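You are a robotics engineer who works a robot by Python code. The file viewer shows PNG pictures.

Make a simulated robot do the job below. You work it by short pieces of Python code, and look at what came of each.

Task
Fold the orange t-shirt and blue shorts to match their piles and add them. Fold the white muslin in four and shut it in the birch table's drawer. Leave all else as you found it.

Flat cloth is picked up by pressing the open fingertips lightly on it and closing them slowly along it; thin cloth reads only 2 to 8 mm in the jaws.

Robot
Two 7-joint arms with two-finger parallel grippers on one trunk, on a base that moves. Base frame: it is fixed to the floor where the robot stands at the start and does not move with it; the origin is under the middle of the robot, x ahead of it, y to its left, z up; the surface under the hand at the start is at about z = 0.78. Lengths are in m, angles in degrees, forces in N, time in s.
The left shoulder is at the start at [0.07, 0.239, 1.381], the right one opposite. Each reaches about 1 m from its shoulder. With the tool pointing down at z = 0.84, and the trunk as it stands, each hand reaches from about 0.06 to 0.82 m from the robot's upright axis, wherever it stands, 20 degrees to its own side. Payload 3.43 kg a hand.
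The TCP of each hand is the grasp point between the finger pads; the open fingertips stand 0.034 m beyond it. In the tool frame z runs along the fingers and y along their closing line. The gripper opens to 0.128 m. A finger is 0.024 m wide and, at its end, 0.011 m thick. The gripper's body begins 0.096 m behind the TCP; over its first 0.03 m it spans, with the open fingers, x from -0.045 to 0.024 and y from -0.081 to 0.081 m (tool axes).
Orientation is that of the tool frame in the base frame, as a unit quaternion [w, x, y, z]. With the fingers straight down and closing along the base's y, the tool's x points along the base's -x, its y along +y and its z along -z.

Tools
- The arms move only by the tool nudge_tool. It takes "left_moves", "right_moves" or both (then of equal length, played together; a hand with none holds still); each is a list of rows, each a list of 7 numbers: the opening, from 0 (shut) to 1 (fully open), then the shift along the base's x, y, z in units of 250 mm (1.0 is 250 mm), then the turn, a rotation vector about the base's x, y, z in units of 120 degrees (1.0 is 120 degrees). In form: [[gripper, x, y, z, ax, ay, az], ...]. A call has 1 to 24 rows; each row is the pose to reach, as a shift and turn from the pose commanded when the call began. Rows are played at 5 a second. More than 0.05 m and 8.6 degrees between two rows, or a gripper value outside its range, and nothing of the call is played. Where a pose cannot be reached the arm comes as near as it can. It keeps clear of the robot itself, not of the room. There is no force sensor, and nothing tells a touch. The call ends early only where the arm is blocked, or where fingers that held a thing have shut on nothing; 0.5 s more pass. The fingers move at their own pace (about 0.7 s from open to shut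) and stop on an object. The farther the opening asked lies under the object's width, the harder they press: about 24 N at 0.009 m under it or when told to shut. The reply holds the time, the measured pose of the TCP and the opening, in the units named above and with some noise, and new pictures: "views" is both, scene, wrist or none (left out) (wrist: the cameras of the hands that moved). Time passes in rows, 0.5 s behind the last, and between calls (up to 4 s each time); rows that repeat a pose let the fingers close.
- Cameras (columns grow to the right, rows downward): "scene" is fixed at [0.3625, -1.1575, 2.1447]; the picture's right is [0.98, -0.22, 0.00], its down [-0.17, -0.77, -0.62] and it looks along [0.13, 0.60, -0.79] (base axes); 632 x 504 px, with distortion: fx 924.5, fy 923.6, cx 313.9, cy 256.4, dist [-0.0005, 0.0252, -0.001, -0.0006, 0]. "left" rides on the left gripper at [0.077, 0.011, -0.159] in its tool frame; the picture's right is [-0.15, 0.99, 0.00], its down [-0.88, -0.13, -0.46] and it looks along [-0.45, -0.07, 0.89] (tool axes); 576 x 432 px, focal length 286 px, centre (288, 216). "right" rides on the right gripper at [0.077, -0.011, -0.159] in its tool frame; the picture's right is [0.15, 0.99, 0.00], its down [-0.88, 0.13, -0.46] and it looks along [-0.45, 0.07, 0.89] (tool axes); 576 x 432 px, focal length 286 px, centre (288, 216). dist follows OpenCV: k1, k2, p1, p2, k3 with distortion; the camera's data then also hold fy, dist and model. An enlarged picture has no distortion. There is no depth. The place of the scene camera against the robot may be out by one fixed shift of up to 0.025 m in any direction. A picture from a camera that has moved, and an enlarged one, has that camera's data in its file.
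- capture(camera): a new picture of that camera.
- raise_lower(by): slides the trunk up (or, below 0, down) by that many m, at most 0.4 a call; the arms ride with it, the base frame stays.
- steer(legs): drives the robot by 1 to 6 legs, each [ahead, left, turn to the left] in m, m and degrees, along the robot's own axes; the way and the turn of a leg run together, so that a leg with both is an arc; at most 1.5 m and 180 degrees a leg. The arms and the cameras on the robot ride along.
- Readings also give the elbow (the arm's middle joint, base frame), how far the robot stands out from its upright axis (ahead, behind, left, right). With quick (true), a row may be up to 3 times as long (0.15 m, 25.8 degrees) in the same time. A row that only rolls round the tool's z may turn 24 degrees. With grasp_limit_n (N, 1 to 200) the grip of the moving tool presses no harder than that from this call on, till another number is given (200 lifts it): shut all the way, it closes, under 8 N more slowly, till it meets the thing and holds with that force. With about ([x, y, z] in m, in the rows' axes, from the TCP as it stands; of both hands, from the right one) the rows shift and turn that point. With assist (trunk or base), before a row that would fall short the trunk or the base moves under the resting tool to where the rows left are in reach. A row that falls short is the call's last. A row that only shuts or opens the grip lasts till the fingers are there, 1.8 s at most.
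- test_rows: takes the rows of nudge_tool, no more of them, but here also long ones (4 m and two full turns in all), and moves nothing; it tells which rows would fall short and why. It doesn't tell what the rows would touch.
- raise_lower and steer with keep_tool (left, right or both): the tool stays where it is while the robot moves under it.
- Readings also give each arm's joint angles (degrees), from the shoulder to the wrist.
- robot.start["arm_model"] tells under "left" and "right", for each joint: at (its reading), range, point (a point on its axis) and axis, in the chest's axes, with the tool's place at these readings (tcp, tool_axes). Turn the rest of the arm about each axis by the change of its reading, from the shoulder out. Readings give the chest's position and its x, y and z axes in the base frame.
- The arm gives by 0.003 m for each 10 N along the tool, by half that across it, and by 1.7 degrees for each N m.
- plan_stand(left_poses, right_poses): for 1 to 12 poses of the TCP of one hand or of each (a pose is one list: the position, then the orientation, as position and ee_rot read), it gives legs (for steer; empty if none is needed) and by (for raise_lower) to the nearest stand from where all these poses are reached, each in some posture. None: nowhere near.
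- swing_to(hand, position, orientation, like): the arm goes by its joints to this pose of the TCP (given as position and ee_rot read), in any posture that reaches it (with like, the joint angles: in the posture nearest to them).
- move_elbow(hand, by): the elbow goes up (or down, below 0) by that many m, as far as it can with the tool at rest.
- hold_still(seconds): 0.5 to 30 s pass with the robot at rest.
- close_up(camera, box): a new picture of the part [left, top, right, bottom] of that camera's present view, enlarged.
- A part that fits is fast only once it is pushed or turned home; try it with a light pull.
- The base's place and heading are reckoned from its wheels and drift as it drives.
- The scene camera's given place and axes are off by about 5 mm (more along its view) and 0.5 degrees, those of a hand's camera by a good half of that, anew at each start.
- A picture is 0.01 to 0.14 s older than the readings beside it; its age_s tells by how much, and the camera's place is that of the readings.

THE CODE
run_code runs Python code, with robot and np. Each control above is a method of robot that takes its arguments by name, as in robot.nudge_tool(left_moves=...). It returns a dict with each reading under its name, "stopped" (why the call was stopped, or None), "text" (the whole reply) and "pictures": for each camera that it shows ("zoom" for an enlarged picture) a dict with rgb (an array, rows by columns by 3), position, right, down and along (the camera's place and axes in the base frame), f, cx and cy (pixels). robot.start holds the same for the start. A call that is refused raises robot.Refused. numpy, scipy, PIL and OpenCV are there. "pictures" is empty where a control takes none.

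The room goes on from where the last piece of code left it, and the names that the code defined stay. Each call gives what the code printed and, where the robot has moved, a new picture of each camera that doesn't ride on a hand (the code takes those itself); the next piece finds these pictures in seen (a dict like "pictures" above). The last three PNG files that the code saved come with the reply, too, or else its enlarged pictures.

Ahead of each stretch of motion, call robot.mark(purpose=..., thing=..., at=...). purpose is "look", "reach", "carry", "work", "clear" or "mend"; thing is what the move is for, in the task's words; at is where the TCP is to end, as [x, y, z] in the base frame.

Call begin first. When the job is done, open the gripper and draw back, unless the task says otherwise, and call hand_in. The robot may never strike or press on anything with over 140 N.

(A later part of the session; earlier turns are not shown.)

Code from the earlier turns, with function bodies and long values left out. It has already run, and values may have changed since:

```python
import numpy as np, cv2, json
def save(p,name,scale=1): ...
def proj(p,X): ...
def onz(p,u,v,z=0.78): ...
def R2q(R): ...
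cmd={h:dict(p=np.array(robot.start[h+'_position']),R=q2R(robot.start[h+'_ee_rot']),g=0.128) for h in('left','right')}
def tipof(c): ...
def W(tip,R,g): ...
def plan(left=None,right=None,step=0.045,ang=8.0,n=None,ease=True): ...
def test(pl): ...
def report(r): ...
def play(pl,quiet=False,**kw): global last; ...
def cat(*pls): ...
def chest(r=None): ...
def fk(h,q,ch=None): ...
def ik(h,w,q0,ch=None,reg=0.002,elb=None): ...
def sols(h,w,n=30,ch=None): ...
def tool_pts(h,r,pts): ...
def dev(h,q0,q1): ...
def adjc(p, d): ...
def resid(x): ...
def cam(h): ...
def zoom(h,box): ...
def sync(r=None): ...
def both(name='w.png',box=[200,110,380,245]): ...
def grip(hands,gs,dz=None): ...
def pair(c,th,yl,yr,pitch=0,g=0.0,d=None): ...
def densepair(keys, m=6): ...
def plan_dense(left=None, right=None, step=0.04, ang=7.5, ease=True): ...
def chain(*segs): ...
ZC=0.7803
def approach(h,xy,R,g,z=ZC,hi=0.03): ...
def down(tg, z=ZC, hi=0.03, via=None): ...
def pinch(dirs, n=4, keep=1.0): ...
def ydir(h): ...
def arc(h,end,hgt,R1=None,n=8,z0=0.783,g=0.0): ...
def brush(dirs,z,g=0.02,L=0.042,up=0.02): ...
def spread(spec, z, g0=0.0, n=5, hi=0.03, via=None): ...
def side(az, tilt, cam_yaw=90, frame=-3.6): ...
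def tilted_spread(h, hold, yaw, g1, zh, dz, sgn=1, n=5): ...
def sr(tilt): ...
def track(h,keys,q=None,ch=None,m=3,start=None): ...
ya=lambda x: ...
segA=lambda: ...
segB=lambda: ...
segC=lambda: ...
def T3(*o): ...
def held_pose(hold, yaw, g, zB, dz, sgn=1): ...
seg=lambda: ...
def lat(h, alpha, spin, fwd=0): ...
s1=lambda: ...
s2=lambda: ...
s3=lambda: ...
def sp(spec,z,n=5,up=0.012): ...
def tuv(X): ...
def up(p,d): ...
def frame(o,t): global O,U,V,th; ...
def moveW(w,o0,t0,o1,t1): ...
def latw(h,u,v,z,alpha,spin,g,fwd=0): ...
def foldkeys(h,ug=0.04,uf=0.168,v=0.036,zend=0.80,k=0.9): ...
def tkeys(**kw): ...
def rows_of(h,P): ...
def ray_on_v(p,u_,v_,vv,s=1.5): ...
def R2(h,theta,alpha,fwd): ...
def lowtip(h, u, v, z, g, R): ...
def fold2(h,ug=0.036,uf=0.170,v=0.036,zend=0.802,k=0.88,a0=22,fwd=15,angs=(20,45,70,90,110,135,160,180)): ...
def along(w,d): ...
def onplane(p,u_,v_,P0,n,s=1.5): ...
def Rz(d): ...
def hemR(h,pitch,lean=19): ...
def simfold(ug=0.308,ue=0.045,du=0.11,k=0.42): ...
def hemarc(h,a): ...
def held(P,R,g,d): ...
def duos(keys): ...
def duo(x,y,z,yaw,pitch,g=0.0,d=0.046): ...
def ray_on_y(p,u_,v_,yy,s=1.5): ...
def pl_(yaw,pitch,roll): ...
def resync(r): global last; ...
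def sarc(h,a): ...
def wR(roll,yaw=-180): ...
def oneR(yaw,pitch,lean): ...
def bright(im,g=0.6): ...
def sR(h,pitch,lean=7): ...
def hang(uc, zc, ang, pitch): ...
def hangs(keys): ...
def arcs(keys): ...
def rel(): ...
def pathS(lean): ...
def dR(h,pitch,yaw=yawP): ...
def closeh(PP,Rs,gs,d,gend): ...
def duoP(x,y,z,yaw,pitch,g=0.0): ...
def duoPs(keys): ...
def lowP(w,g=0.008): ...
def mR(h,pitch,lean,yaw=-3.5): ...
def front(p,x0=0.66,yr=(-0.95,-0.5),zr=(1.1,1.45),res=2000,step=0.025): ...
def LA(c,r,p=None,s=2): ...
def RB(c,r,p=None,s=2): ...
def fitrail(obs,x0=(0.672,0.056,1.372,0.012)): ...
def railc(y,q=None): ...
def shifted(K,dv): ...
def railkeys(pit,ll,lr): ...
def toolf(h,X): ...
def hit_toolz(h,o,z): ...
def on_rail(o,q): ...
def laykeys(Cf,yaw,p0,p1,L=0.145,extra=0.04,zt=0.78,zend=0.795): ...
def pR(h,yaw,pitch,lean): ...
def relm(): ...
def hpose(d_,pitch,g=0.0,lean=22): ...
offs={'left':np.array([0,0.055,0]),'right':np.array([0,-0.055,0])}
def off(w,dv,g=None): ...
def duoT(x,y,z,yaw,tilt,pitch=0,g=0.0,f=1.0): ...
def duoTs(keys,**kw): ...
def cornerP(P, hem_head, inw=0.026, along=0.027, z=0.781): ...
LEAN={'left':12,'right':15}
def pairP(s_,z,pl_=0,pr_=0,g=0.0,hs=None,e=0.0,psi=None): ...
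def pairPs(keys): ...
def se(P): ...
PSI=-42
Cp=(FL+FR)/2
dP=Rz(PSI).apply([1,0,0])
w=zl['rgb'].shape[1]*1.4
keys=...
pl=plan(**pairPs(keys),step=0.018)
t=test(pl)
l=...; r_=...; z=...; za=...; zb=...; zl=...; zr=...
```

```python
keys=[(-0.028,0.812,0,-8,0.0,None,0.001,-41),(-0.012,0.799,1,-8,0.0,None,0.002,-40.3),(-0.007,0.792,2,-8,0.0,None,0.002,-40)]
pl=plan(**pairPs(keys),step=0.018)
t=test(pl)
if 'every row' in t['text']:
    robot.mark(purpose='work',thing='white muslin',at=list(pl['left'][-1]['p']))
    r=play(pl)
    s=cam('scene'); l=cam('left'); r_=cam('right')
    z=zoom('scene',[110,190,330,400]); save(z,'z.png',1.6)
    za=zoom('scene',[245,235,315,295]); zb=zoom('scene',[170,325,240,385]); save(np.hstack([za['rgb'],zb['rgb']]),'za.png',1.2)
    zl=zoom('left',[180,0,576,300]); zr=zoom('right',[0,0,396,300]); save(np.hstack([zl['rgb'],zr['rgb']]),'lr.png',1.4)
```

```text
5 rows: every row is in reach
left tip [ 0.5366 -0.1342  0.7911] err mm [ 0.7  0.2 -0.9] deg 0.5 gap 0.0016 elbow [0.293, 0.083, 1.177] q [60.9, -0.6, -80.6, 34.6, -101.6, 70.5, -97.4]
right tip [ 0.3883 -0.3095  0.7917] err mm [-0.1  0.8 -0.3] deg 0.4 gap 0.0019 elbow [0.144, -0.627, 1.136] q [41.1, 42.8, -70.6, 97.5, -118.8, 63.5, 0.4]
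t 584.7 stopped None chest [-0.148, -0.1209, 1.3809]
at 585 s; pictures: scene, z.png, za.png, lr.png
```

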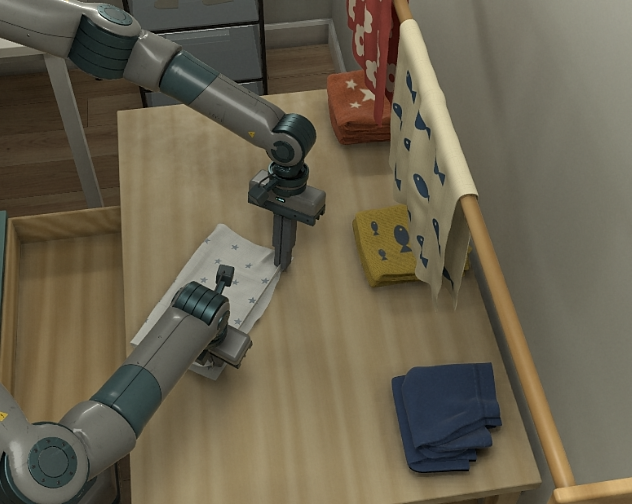

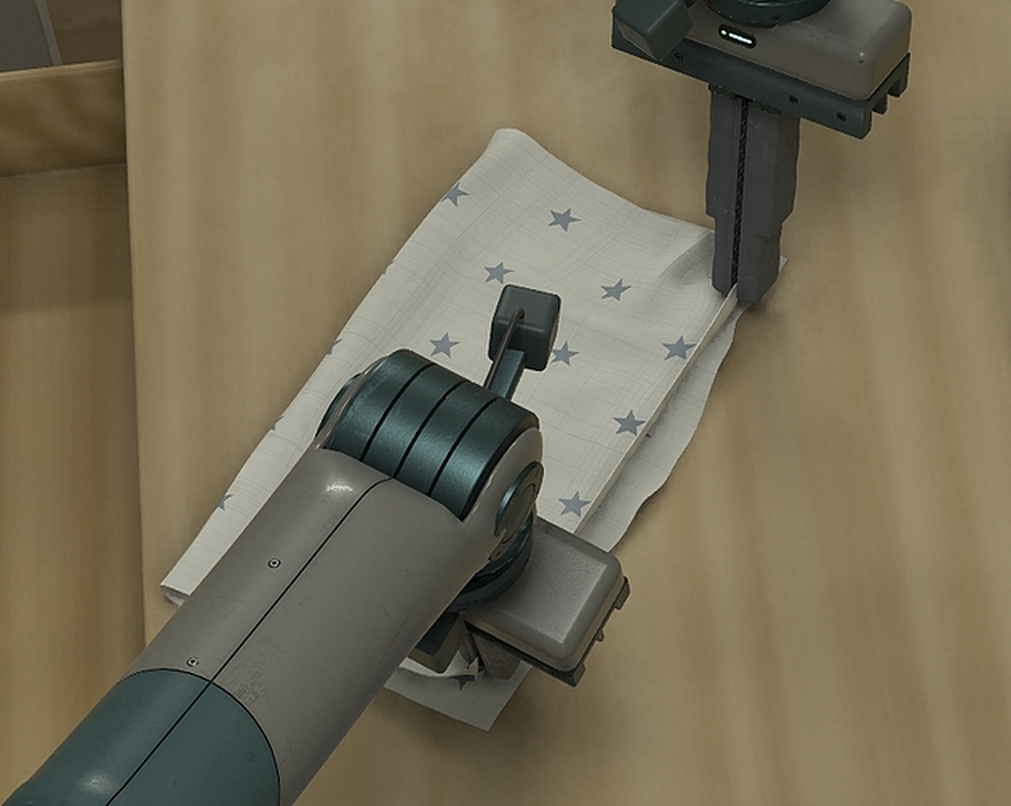

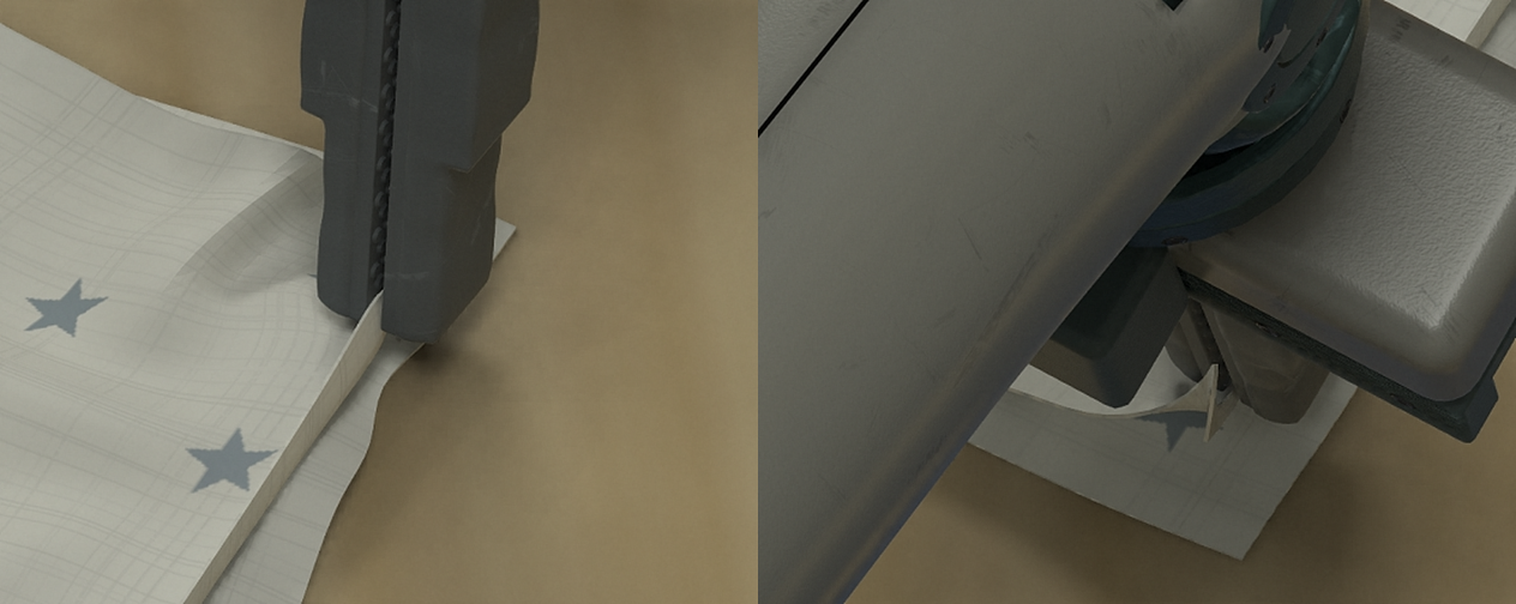

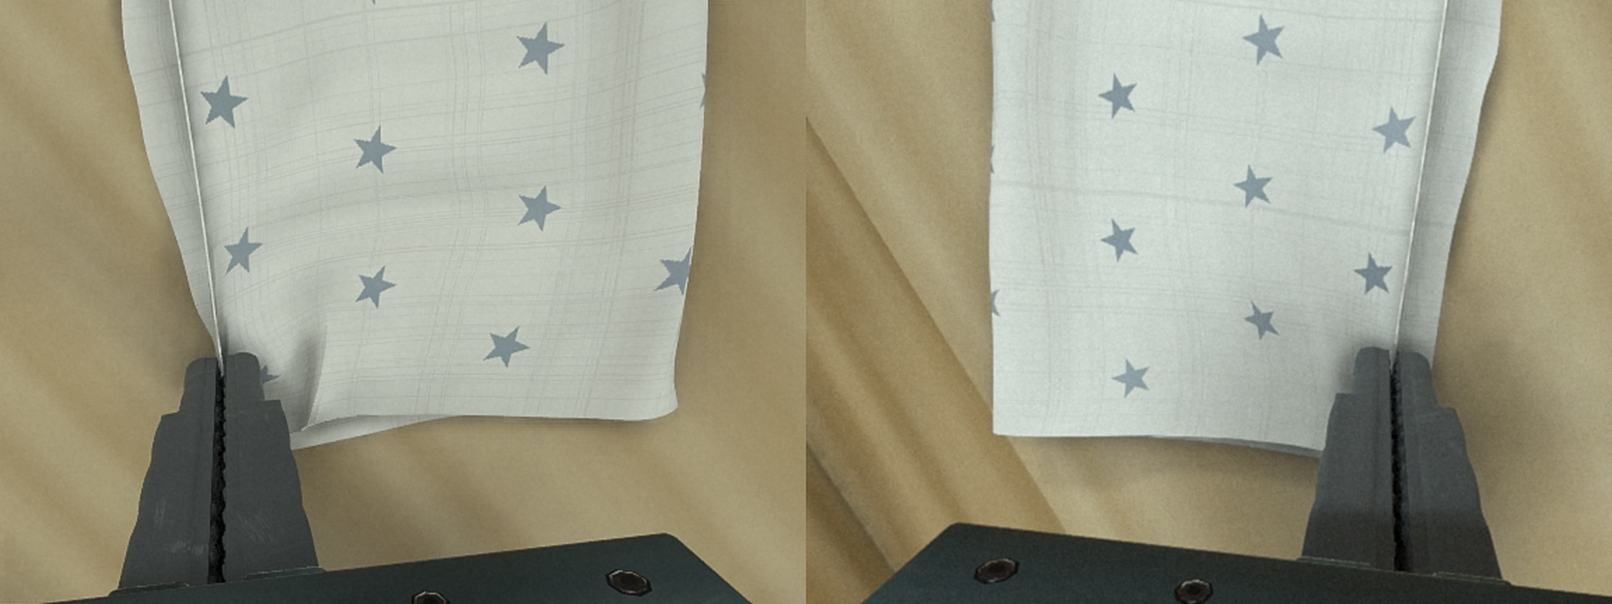

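```python
print(offs, ZC)
C2=Cp-0.086*dP[:2]; print(C2)
Y2=PSI+1+90
# release: the body-side finger stays, the other opens toward the hem side
d_=Rz(-40).apply([1,0,0])
def relkeys(h):
    c=cmd[h]
    return [off(c,d_*0.006,0.014),off(c,d_*0.011+[0,0,0.003],0.024),off(c,d_*0.011+[0,0,0.03],0.035)]
L0=dict(LEAN)
for ll,lr,pt in[(17,16,0),(20,14,0),(14,20,0),(22,12,0),(12,22,0)]:
    LEAN.update(left=ll,right=lr)
    hv=duoP(*C2,0.835,Y2,pt,0.06); dn=duoP(*C2,0.782,Y2,pt,0.06)
    rest=duoPs([(C2[0]-0.01,C2[1],0.95,Y2-5,0),(0.28,-0.13,0.96,15,0),(0.20,-0.11,0.93,-3.6,0),(0.19,-0.11,0.80,-3.6,0),(0.14,-0.107,0.73,-3.6,0),(0.085,-0.104,0.69,-3.6,0)])
    print(ll,lr,pt,end=' ')
    tkeys(**{h:relkeys(h)+[hv[h],dn[h]]+rest[h] for h in hv})
LEAN.update(L0)
```

```text
{'left': array([0.   , 0.055, 0.   ]), 'right': array([ 0.   , -0.055,  0.   ])} 0.7803
[ 0.40208955 -0.17095477]
17 16 0 every row is in reach
20 14 0 every row is in reach
14 20 0 every row is in reach
22 12 0 every row is in reach
12 22 0 every row is in reach
at 585 s; pictures: scene
```

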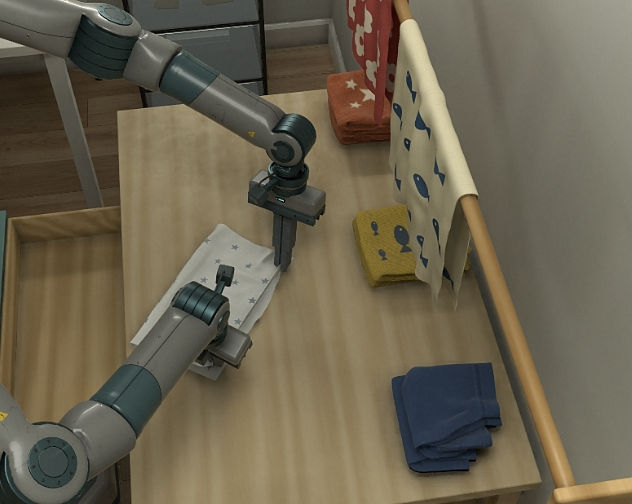

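```python
pl={h:[off(cmd[h],d_*0.003,0.008)]+relkeys(h)[:2]+[off(cmd[h],d_*0.011+[0,0,0.012],0.028),relkeys(h)[2]] for h in('left','right')}
robot.mark(purpose='clear',thing='white muslin',at=list(pl['left'][-1]['p']))
r=play(pl)
s=cam('scene'); l=cam('left'); r_=cam('right')
z=zoom('scene',[110,190,330,400]); save(z,'z.png',1.6)
save(np.hstack([l['rgb'],r_['rgb']]),'lr.png',1.4)
```

```text
left tip [ 0.5447 -0.1398  0.8212] err mm [ 0.2  1.4 -0.7] deg 0.2 gap 0.0346 elbow [0.301, 0.09, 1.192] q [63.1, 0.3, -80.7, 38.4, -101.5, 72.7, -94.3]
right tip [ 0.3968 -0.3159  0.8223] err mm [0.2 1.7 0.3] deg 0.3 gap 0.0348 elbow [0.15, -0.635, 1.15] q [43.4, 44.0, -69.6, 99.6, -116.4, 66.6, 0.7]
t 587.2 stopped None chest [-0.1476, -0.1208, 1.3808]
at 587 s; pictures: scene, z.png, lr.png
```

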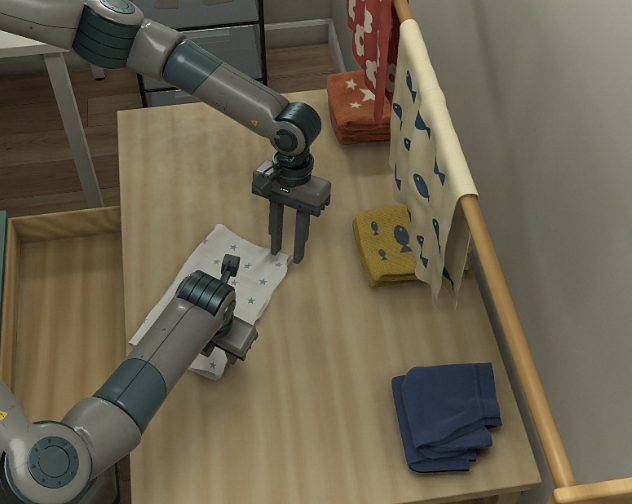

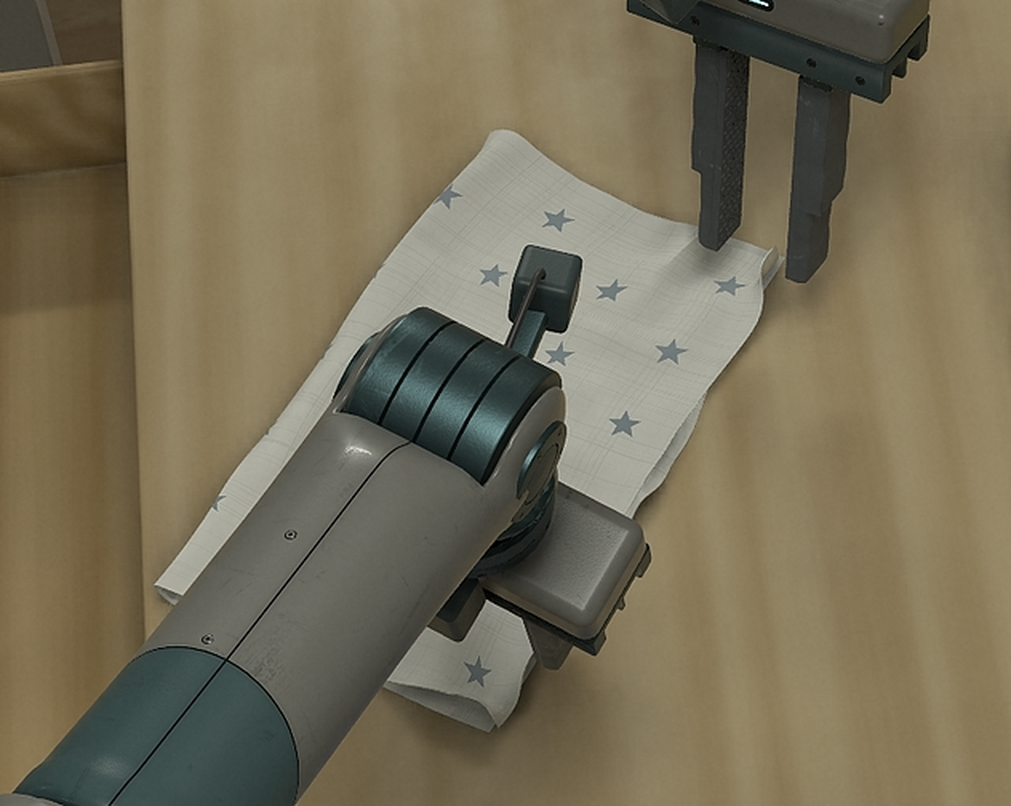

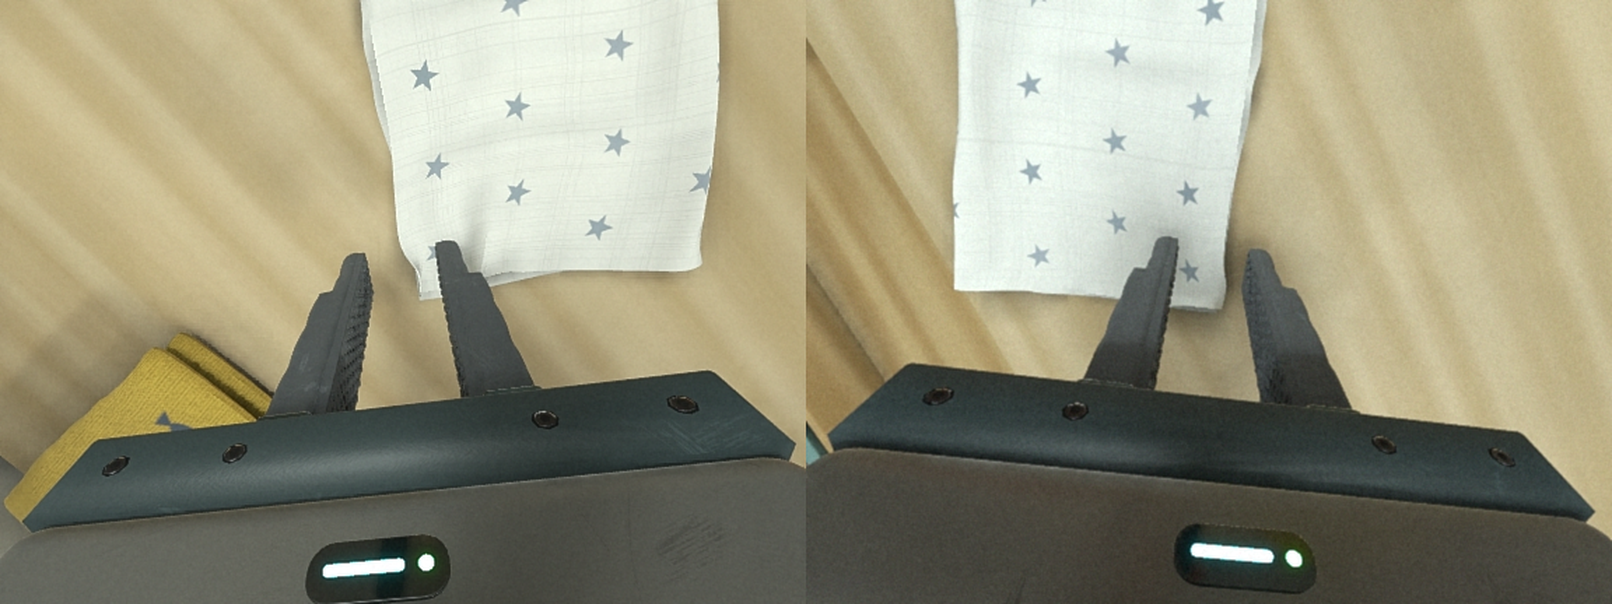

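```python
cL=[onz(l,420/1.4,298/1.4,0.782),onz(l,700/1.4,269/1.4,0.788)]
cR=[onz(r_,1223/1.4-576,309/1.4,0.782),onz(r_,956/1.4-576,290/1.4,0.788)]
print([se(c) for c in cL+cR])
print([se(onz(z,u/1.6,v/1.6,zz)) for u,v,zz in[(783,258,0.782),(497,130,0.789),(493,730,0.782),(156,585,0.789)]])
Mh=(np.array(cL[0])+cR[0])/2; Mf=(np.array(cL[1])+cR[1])/2
print('hem mid',se(onz(l,360/1.4,5/1.4,0.783)),se(onz(r_,1265/1.4-576,5/1.4,0.783)),'fold mid',se(onz(l,719/1.4,5/1.4,0.788)),se(onz(r_,957/1.4-576,5/1.4,0.788)))
ev=(np.array(cL[0])-cR[0])+(np.array(cL[1])-cR[1]); print('long axis yaw',np.degrees(np.arctan2(ev[1],ev[0])),'mid line',np.degrees(np.arctan2(*(Mh-Mf)[1::-1])),(Mh+Mf)/2)
```

```text
[(np.float64(-0.0058), np.float64(0.1443), np.float64(0.782)), (np.float64(-0.1684), np.float64(0.1399), np.float64(0.788)), (np.float64(0.0172), np.float64(-0.142), np.float64(0.782)), (np.float64(-0.1561), np.float64(-0.163), np.float64(0.788))]
[(np.float64(-0.0077), np.float64(0.1442), np.float64(0.782)), (np.float64(-0.1682), np.float64(0.1388), np.float64(0.789)), (np.float64(0.0144), np.float64(-0.144), np.float64(0.782)), (np.float64(-0.1552), np.float64(-0.1593), np.float64(0.789))]
hem mid (np.float64(0.0107), np.float64(-0.0174), np.float64(0.783)) (np.float64(0.0085), np.float64(0.0279), np.float64(0.783)) fold mid (np.float64(-0.1664), np.float64(0.0074), np.float64(0.788)) (np.float64(-0.1634), np.float64(0.0026), np.float64(0.788))
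long axis yaw 51.43256976432105 mid line -37.66174049813585 [ 0.40436559 -0.17998097  0.785     ]
at 587 s; pictures: none, as the robot has not moved
```

```python
C2=np.array([0.4045,-0.179]);Y2=51.6
def duo2(c,z,yaw,hs,ll,lr,pitch=0,g=0.0):
    e_=Rz(yaw).apply([0,1,0]); c=np.r_[c[:2],z]
    return {'left':W(c+e_*hs,pR('left',yaw,pitch,ll),g),'right':W(c-e_*hs,pR('right',yaw,pitch,lr),g)}
cm=(tipof(cmd['left'])+tipof(cmd['right']))/2
ks=[duo2(cm[:2]*0.67+C2*0.33,0.838,-10,0.098,14,15,-1,0.045),duo2(cm[:2]*0.3+C2*0.7,0.838,21,0.077,16,16,0,0.055),duo2(C2,0.815,Y2,0.055,17,16,0,0.06)]
LEAN.update(left=17,right=16)
pl=plan(**{h:[k[h] for k in ks] for h in('left','right')})
t=test(pl)
if 'every row' in t['text']:
    robot.mark(purpose='reach',thing='white muslin',at=list(pl['left'][-1]['p']))
    r=play(pl)
    s=cam('scene'); l=cam('left'); r_=cam('right')
    z=zoom('scene',[110,190,330,400]); save(z,'z.png',1.6)
    save(np.hstack([l['rgb'],r_['rgb']]),'lr.png',1.4)
```

```text
13 rows: every row is in reach
left tip [ 0.3616 -0.1425  0.8142] err mm [ 0.2  2.4 -0.8] deg 0.2 gap 0.0597 elbow [0.194, 0.23, 1.071] q [40.7, 19.0, -76.3, 103.0, -146.7, 81.0, 38.5]
right tip [ 0.4477 -0.2106  0.815 ] err mm [0.1 2.5 0. ] deg 0.2 gap 0.0599 elbow [0.268, -0.484, 1.169] q [58.3, 21.2, -81.7, 69.8, -100.5, 77.6, -95.7]
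t 591.2 stopped None chest [-0.1479, -0.1195, 1.3808]
at 591 s; pictures: scene, z.png, lr.png
```

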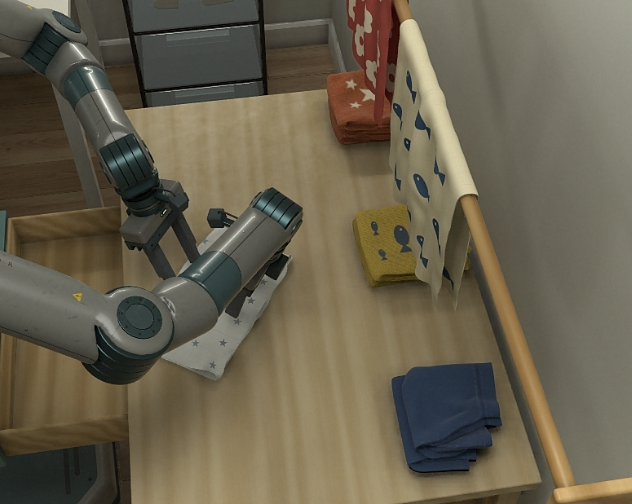

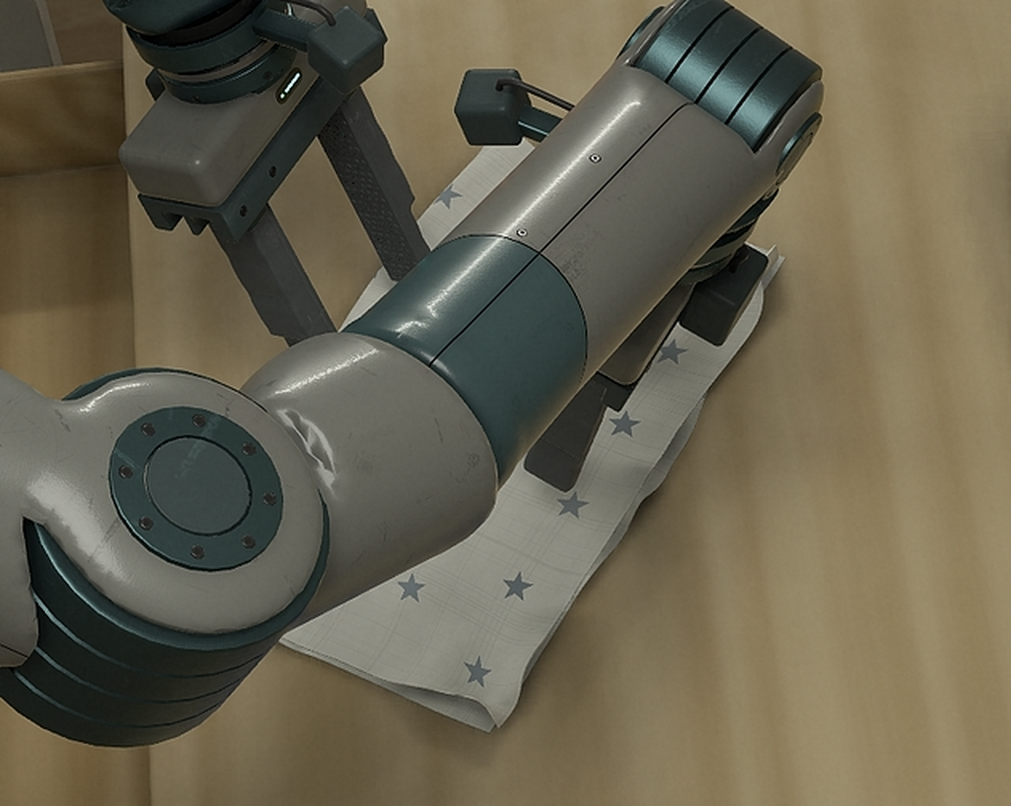

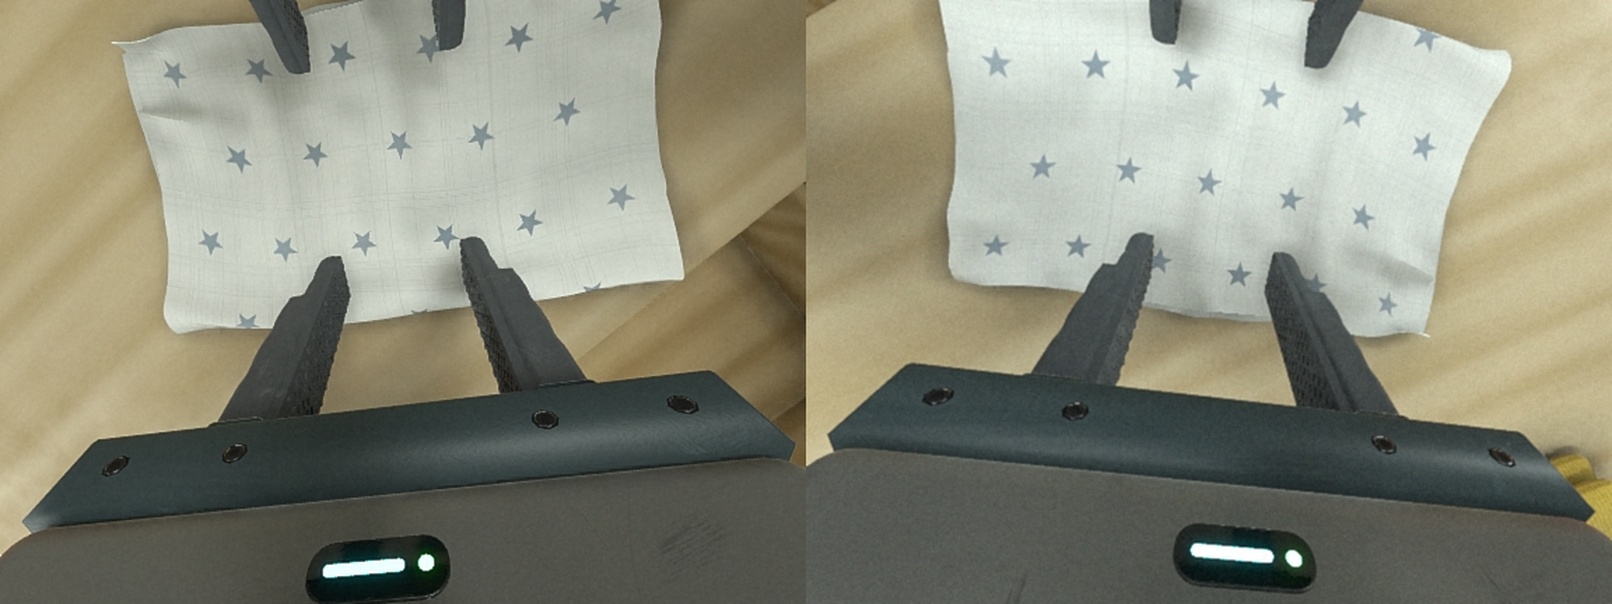

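```python
u2=Rz(Y2).apply([1,0,0]);v2=Rz(Y2).apply([0,1,0])
def uv2(P):
    d=np.array(P)[:2]-C2; return np.round([d@u2[:2],d@v2[:2]],4)
print('left cam',[uv2(onz(l,u/1.4,v/1.4,0.784)) for u,v in[(164,300),(682,255),(130,85),(658,20),(155,180),(660,150)]])
print('right cam',[uv2(onz(r_,u/1.4-576,v/1.4,0.784)) for u,v in[(950,255),(1432,315),(946,30),(1498,90),(953,160),(1448,190)]])
print('ends',uv2(onz(l,420/1.4,311/1.4,0.787)),uv2(onz(r_,1200/1.4-576,318/1.4,0.782)),uv2(onz(r_,1200/1.4-576,311/1.4,0.784)))
print(uv2(tipof(cmd['left'])),uv2(tipof(cmd['right'])))
```

```text
left cam [array([0.1519, 0.0565]), array([-0.1575,  0.0708]), array([ 0.1414, -0.0661]), array([-0.1477, -0.0545]), array([ 0.1399, -0.0138]), array([-0.1469,  0.011 ])]
right cam [array([-0.145 , -0.0714]), array([ 0.1469, -0.0698]), array([-0.1486,  0.0459]), array([0.1523, 0.0623]), array([-0.1441, -0.0186]), array([0.1376, 0.0052])]
ends [-0.0037  0.0832] [ 0.0032 -0.0906] [ 0.0025 -0.0858]
[-0.     0.055] [ 0.    -0.055]
at 591 s; pictures: none, as the robot has not moved
```

```python
C2b=C2-u2[:2]*0.002
pl=chain(lambda:{h:[duo2(C2b,z_,Y2,0.055,17,16,0,0.06)[h] for z_ in(0.803,0.791,0.785,0.782,0.782)] for h in('left','right')},
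         lambda:pinch({'left':None,'right':None},n=8))
robot.mark(purpose='reach',thing='white muslin',at=list(pl['left'][-1]['p']))
r=play(pl)
l=cam('left'); r_=cam('right')
save(np.hstack([l['rgb'],r_['rgb']]),'lr.png',1.4)
zl=zoom('left',[180,0,400,260]); zr=zoom('right',[176,0,396,260]); save(np.hstack([zl['rgb'],zr['rgb']]),'z.png',1.4)
```

```text
left tip [ 0.361  -0.1453  0.7849] err mm [0.5 1.3 2.8] deg 0.7 gap 0.0027 elbow [0.184, 0.225, 1.062] q [38.9, 18.5, -77.2, 99.2, -148.8, 76.8, 37.3]
right tip [ 0.4472 -0.2131  0.7852] err mm [0.9 1.6 3.2] deg 0.4 gap 0.0119 elbow [0.264, -0.472, 1.157] q [56.6, 19.6, -82.2, 64.8, -100.9, 75.4, -99.4]
t 595.5 stopped None chest [-0.1499, -0.1194, 1.3809]
at 596 s; pictures: scene, lr.png, z.png
```

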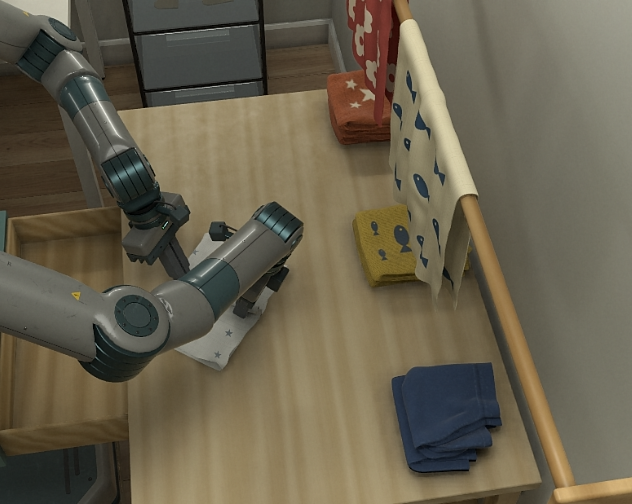

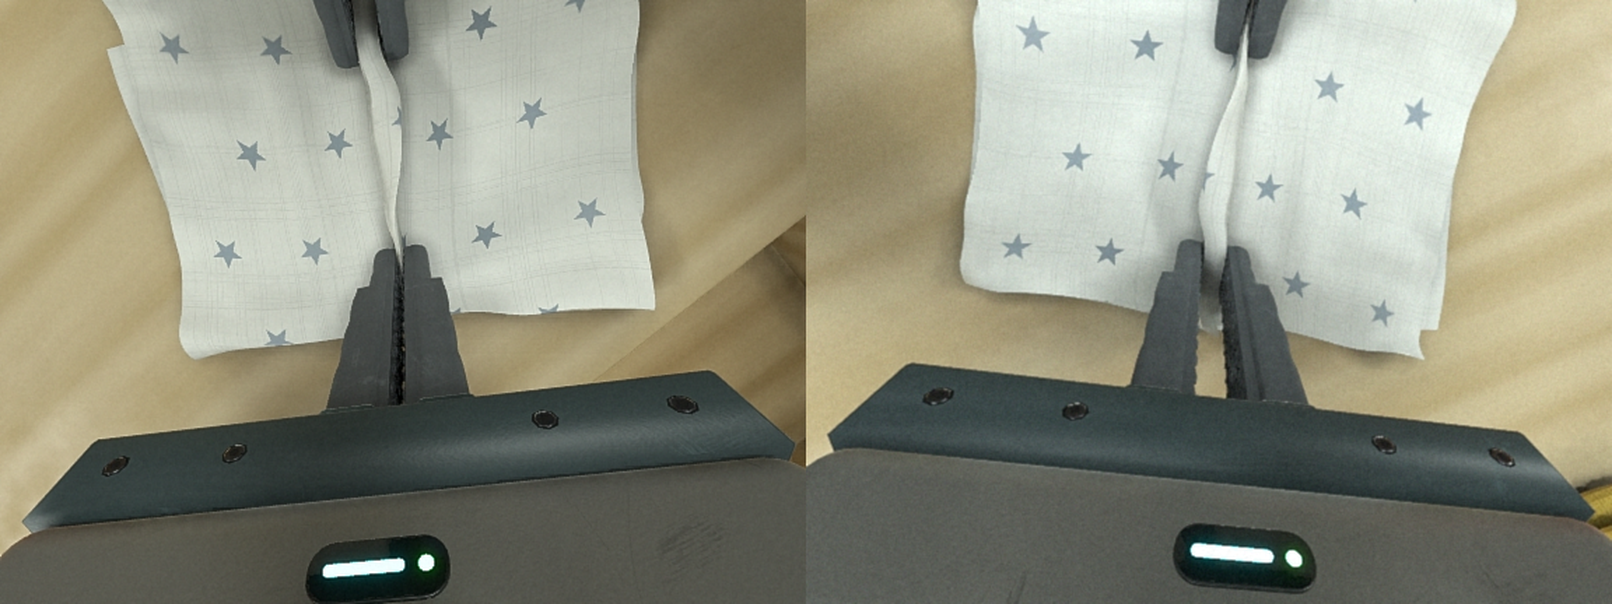

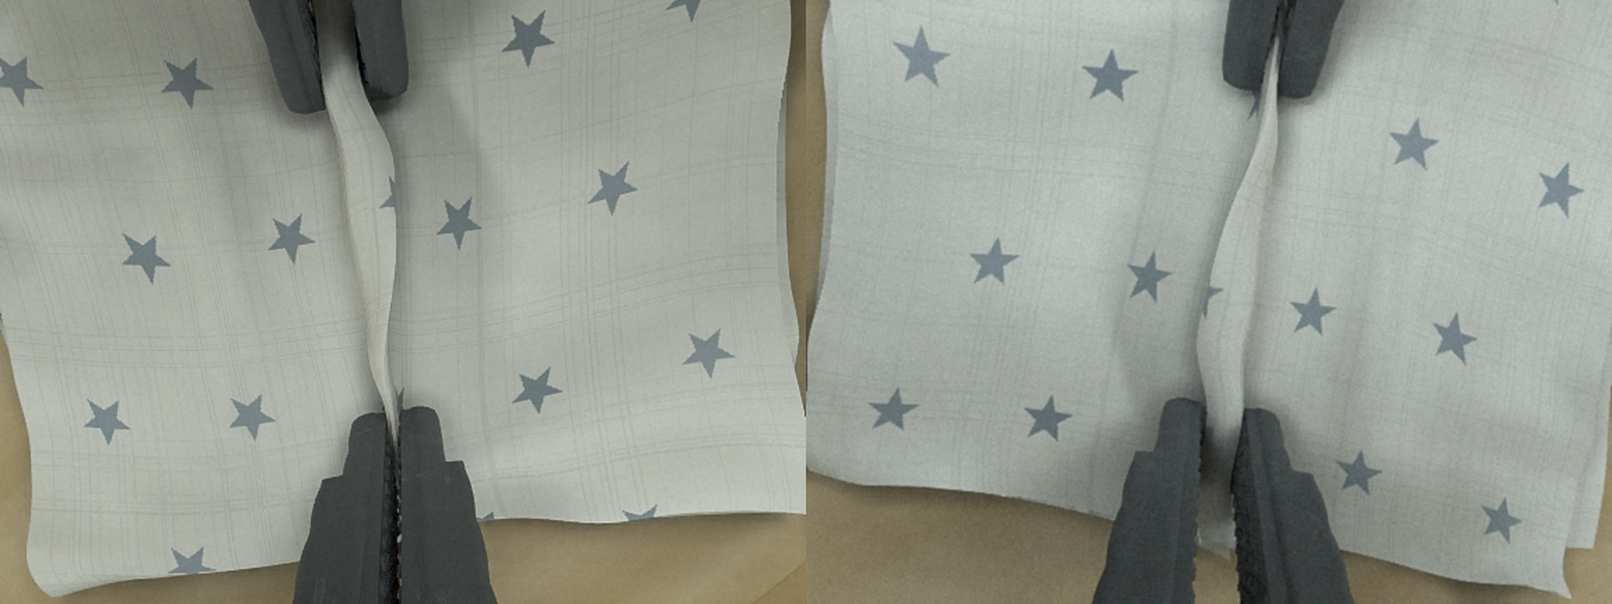

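```python
za=zoom('right',[265,0,365,90]); zb=zoom('left',[235,120,335,210]); save(np.hstack([za['rgb'],zb['rgb']]),'za.png',1.4)
zc=zoom('right',[245,150,345,250]); zd=zoom('left',[215,0,315,100]); save(np.hstack([zc['rgb'],zd['rgb']]),'zb.png',1.4)
```

```text
at 596 s; pictures: za.png, zb.png
```

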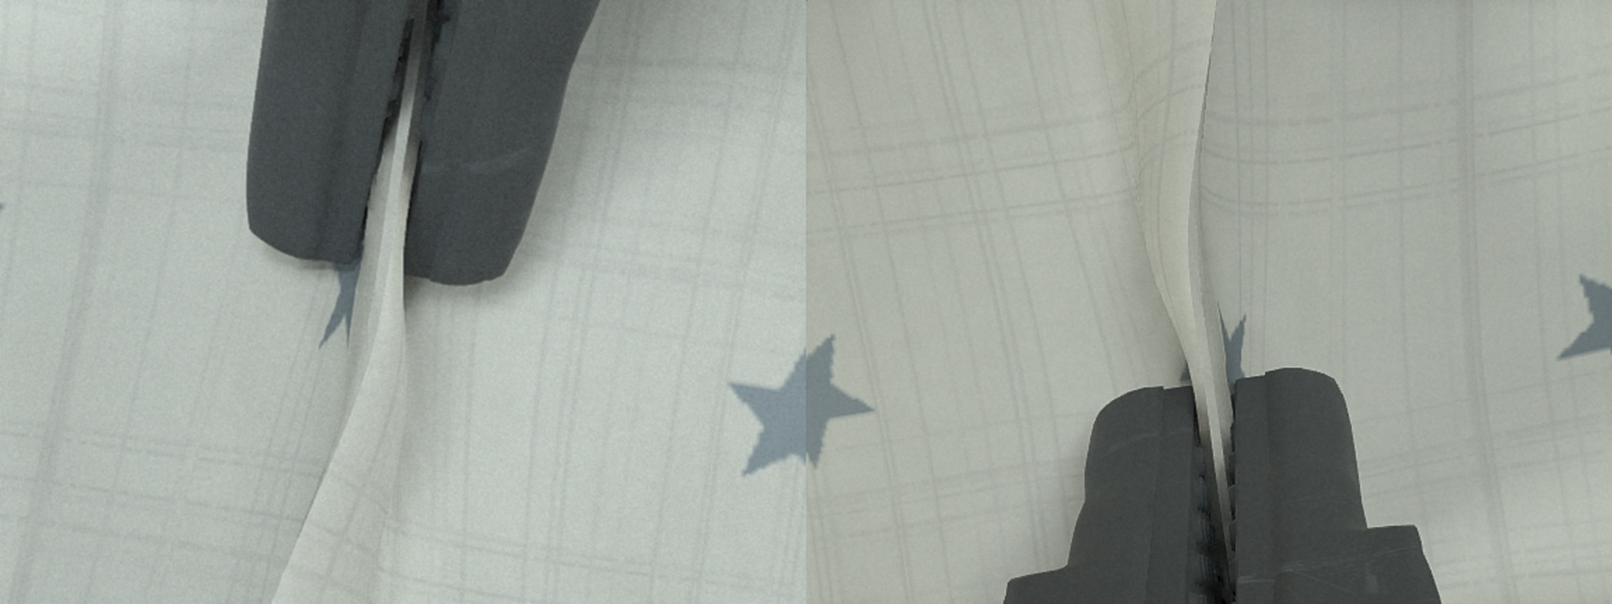

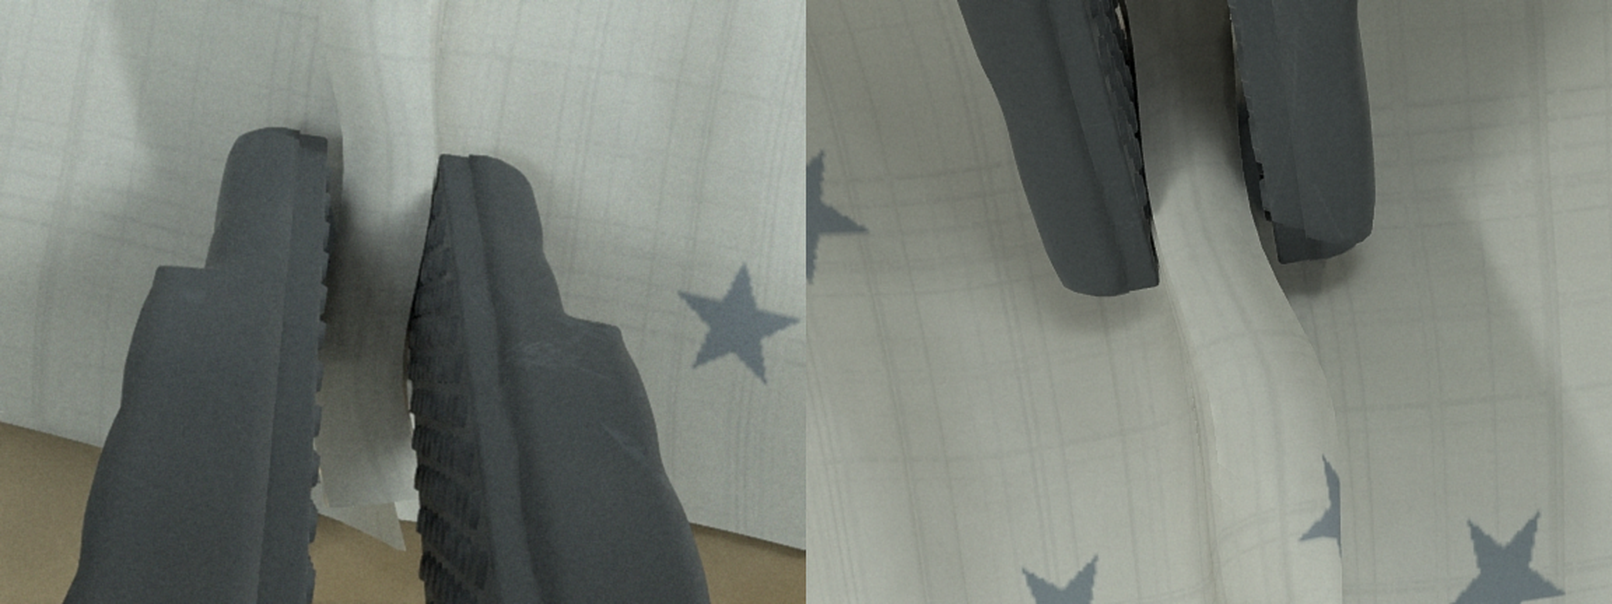

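```python
c0=dict(cmd['right']); sh=-u2*0.0055; up=np.array([0,0,1.0])
rows=[off(c0,up*0.002,0.018),off(c0,up*0.008+sh*0.2,0.022),off(c0,up*0.012+sh,0.038),off(c0,up*0.006+sh,0.038),off(c0,up*0.001+sh,0.038),off(c0,sh,0.038)]
rows+=[off(c0,sh*(1-0.6*(i+1)/6),0.038*(1-(i+1)/6)) for i in range(6)]
robot.mark(purpose='mend',thing='white muslin',at=list(rows[-1]['p']))
r=play({'right':rows})
l=cam('left'); r_=cam('right')
zl=zoom('left',[180,0,400,260]); zr=zoom('right',[176,0,396,260]); save(np.hstack([zl['rgb'],zr['rgb']]),'z.png',1.4)
save(np.hstack([l['rgb'],r_['rgb']]),'lr.png',1.4)
```

```text
left tip [ 0.3609 -0.1453  0.7849] err mm [0.4 1.3 2.8] deg 0.7 gap 0.0027 elbow [0.184, 0.226, 1.062] q [38.8, 18.5, -77.1, 99.3, -148.9, 76.7, 37.3]
right tip [ 0.4448 -0.215   0.7853] err mm [-0.2  1.4  3.3] deg 0.4 gap 0.0108 elbow [0.263, -0.476, 1.157] q [56.5, 20.1, -82.3, 65.7, -101.0, 75.2, -99.0]
t 599.3 stopped None chest [-0.1498, -0.1196, 1.3809]
at 599 s; pictures: scene, z.png, lr.png
```

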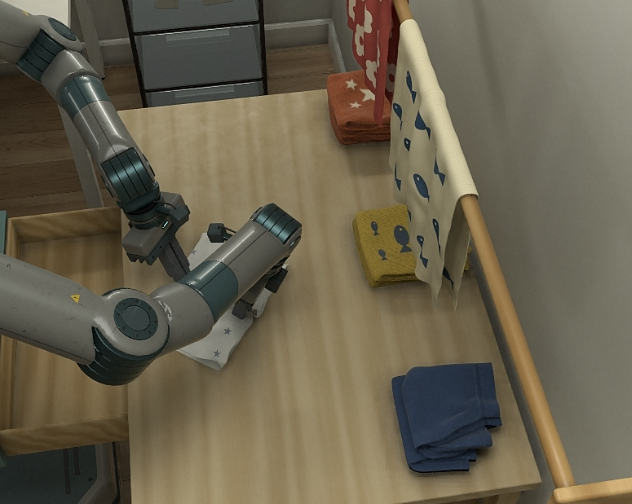

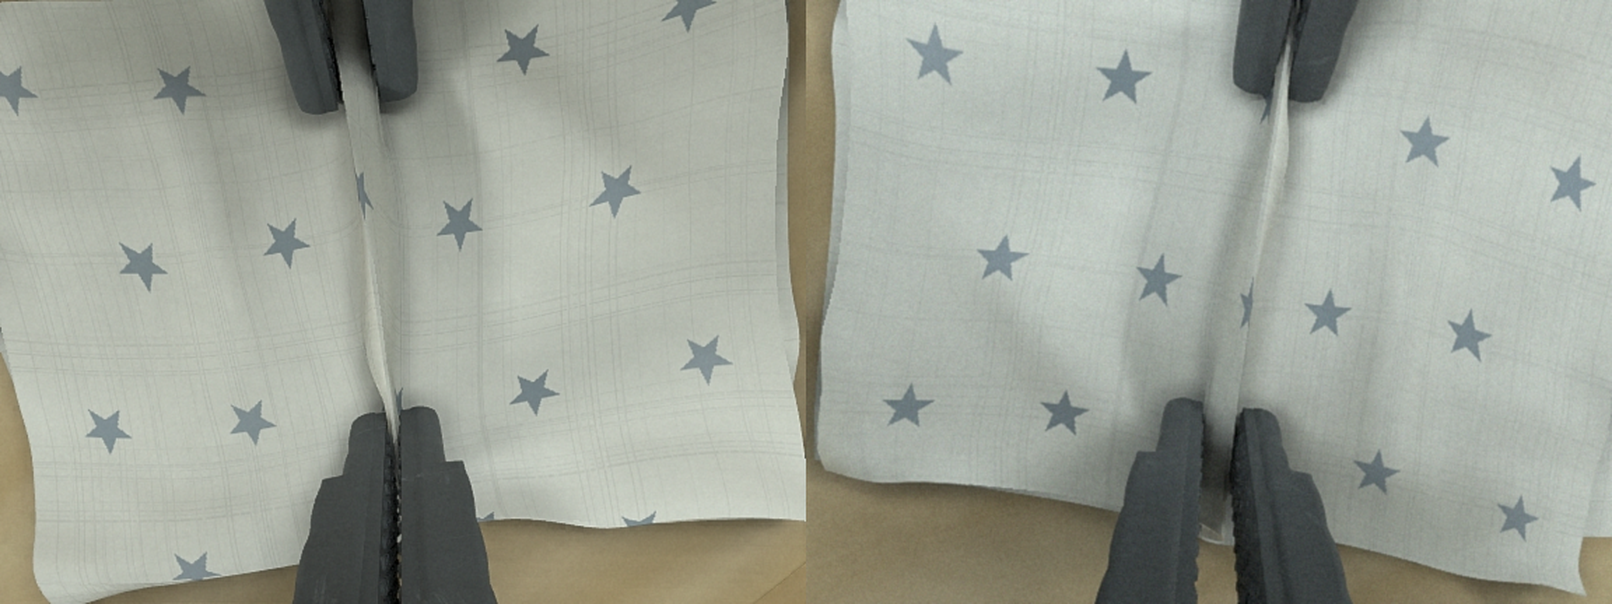

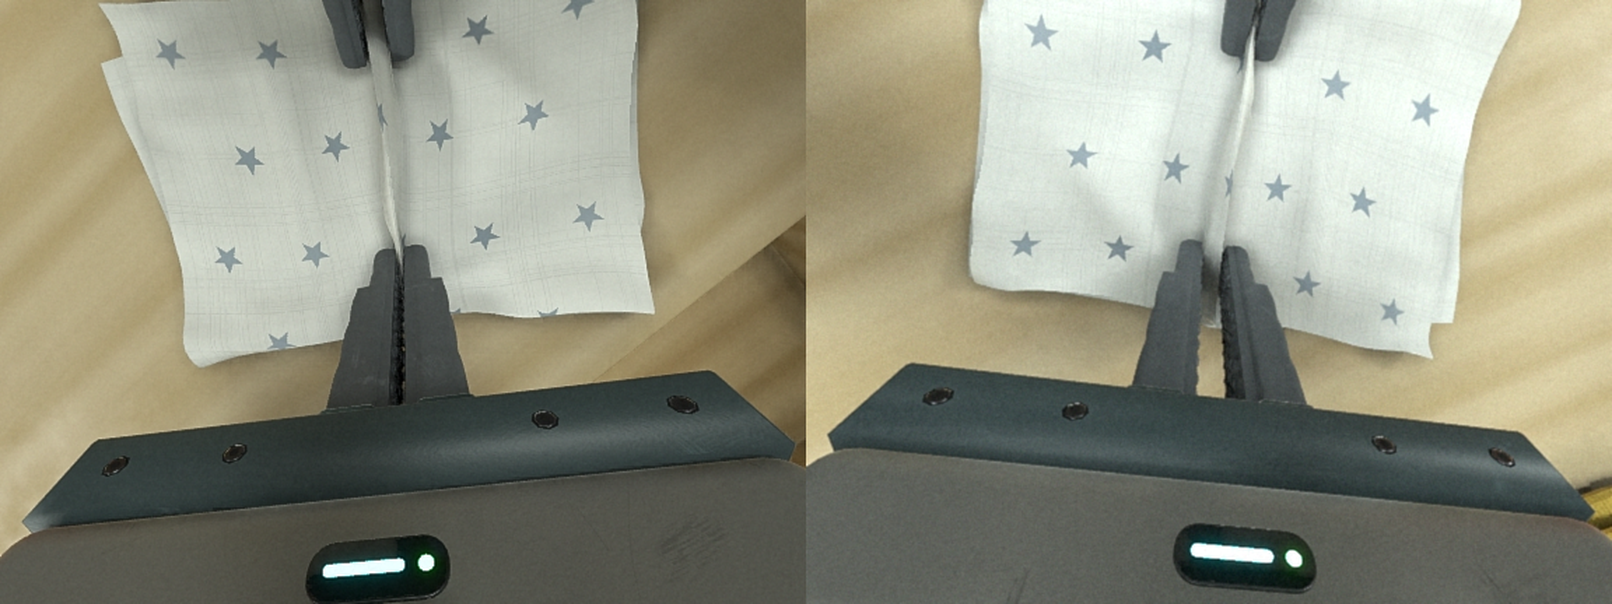

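```python
zc=zoom('right',[245,150,345,250]); zd=zoom('left',[215,0,315,100]); save(np.hstack([zc['rgb'],zd['rgb']]),'zb.png',1.4)
ze=zoom('right',[262,205,322,255]); save(ze,'ze.png',1.4)
zs=zoom('scene',[215,275,295,340]); save(zs,'zs.png',1.5)
```

```text
at 599 s; pictures: zb.png, ze.png, zs.png
```

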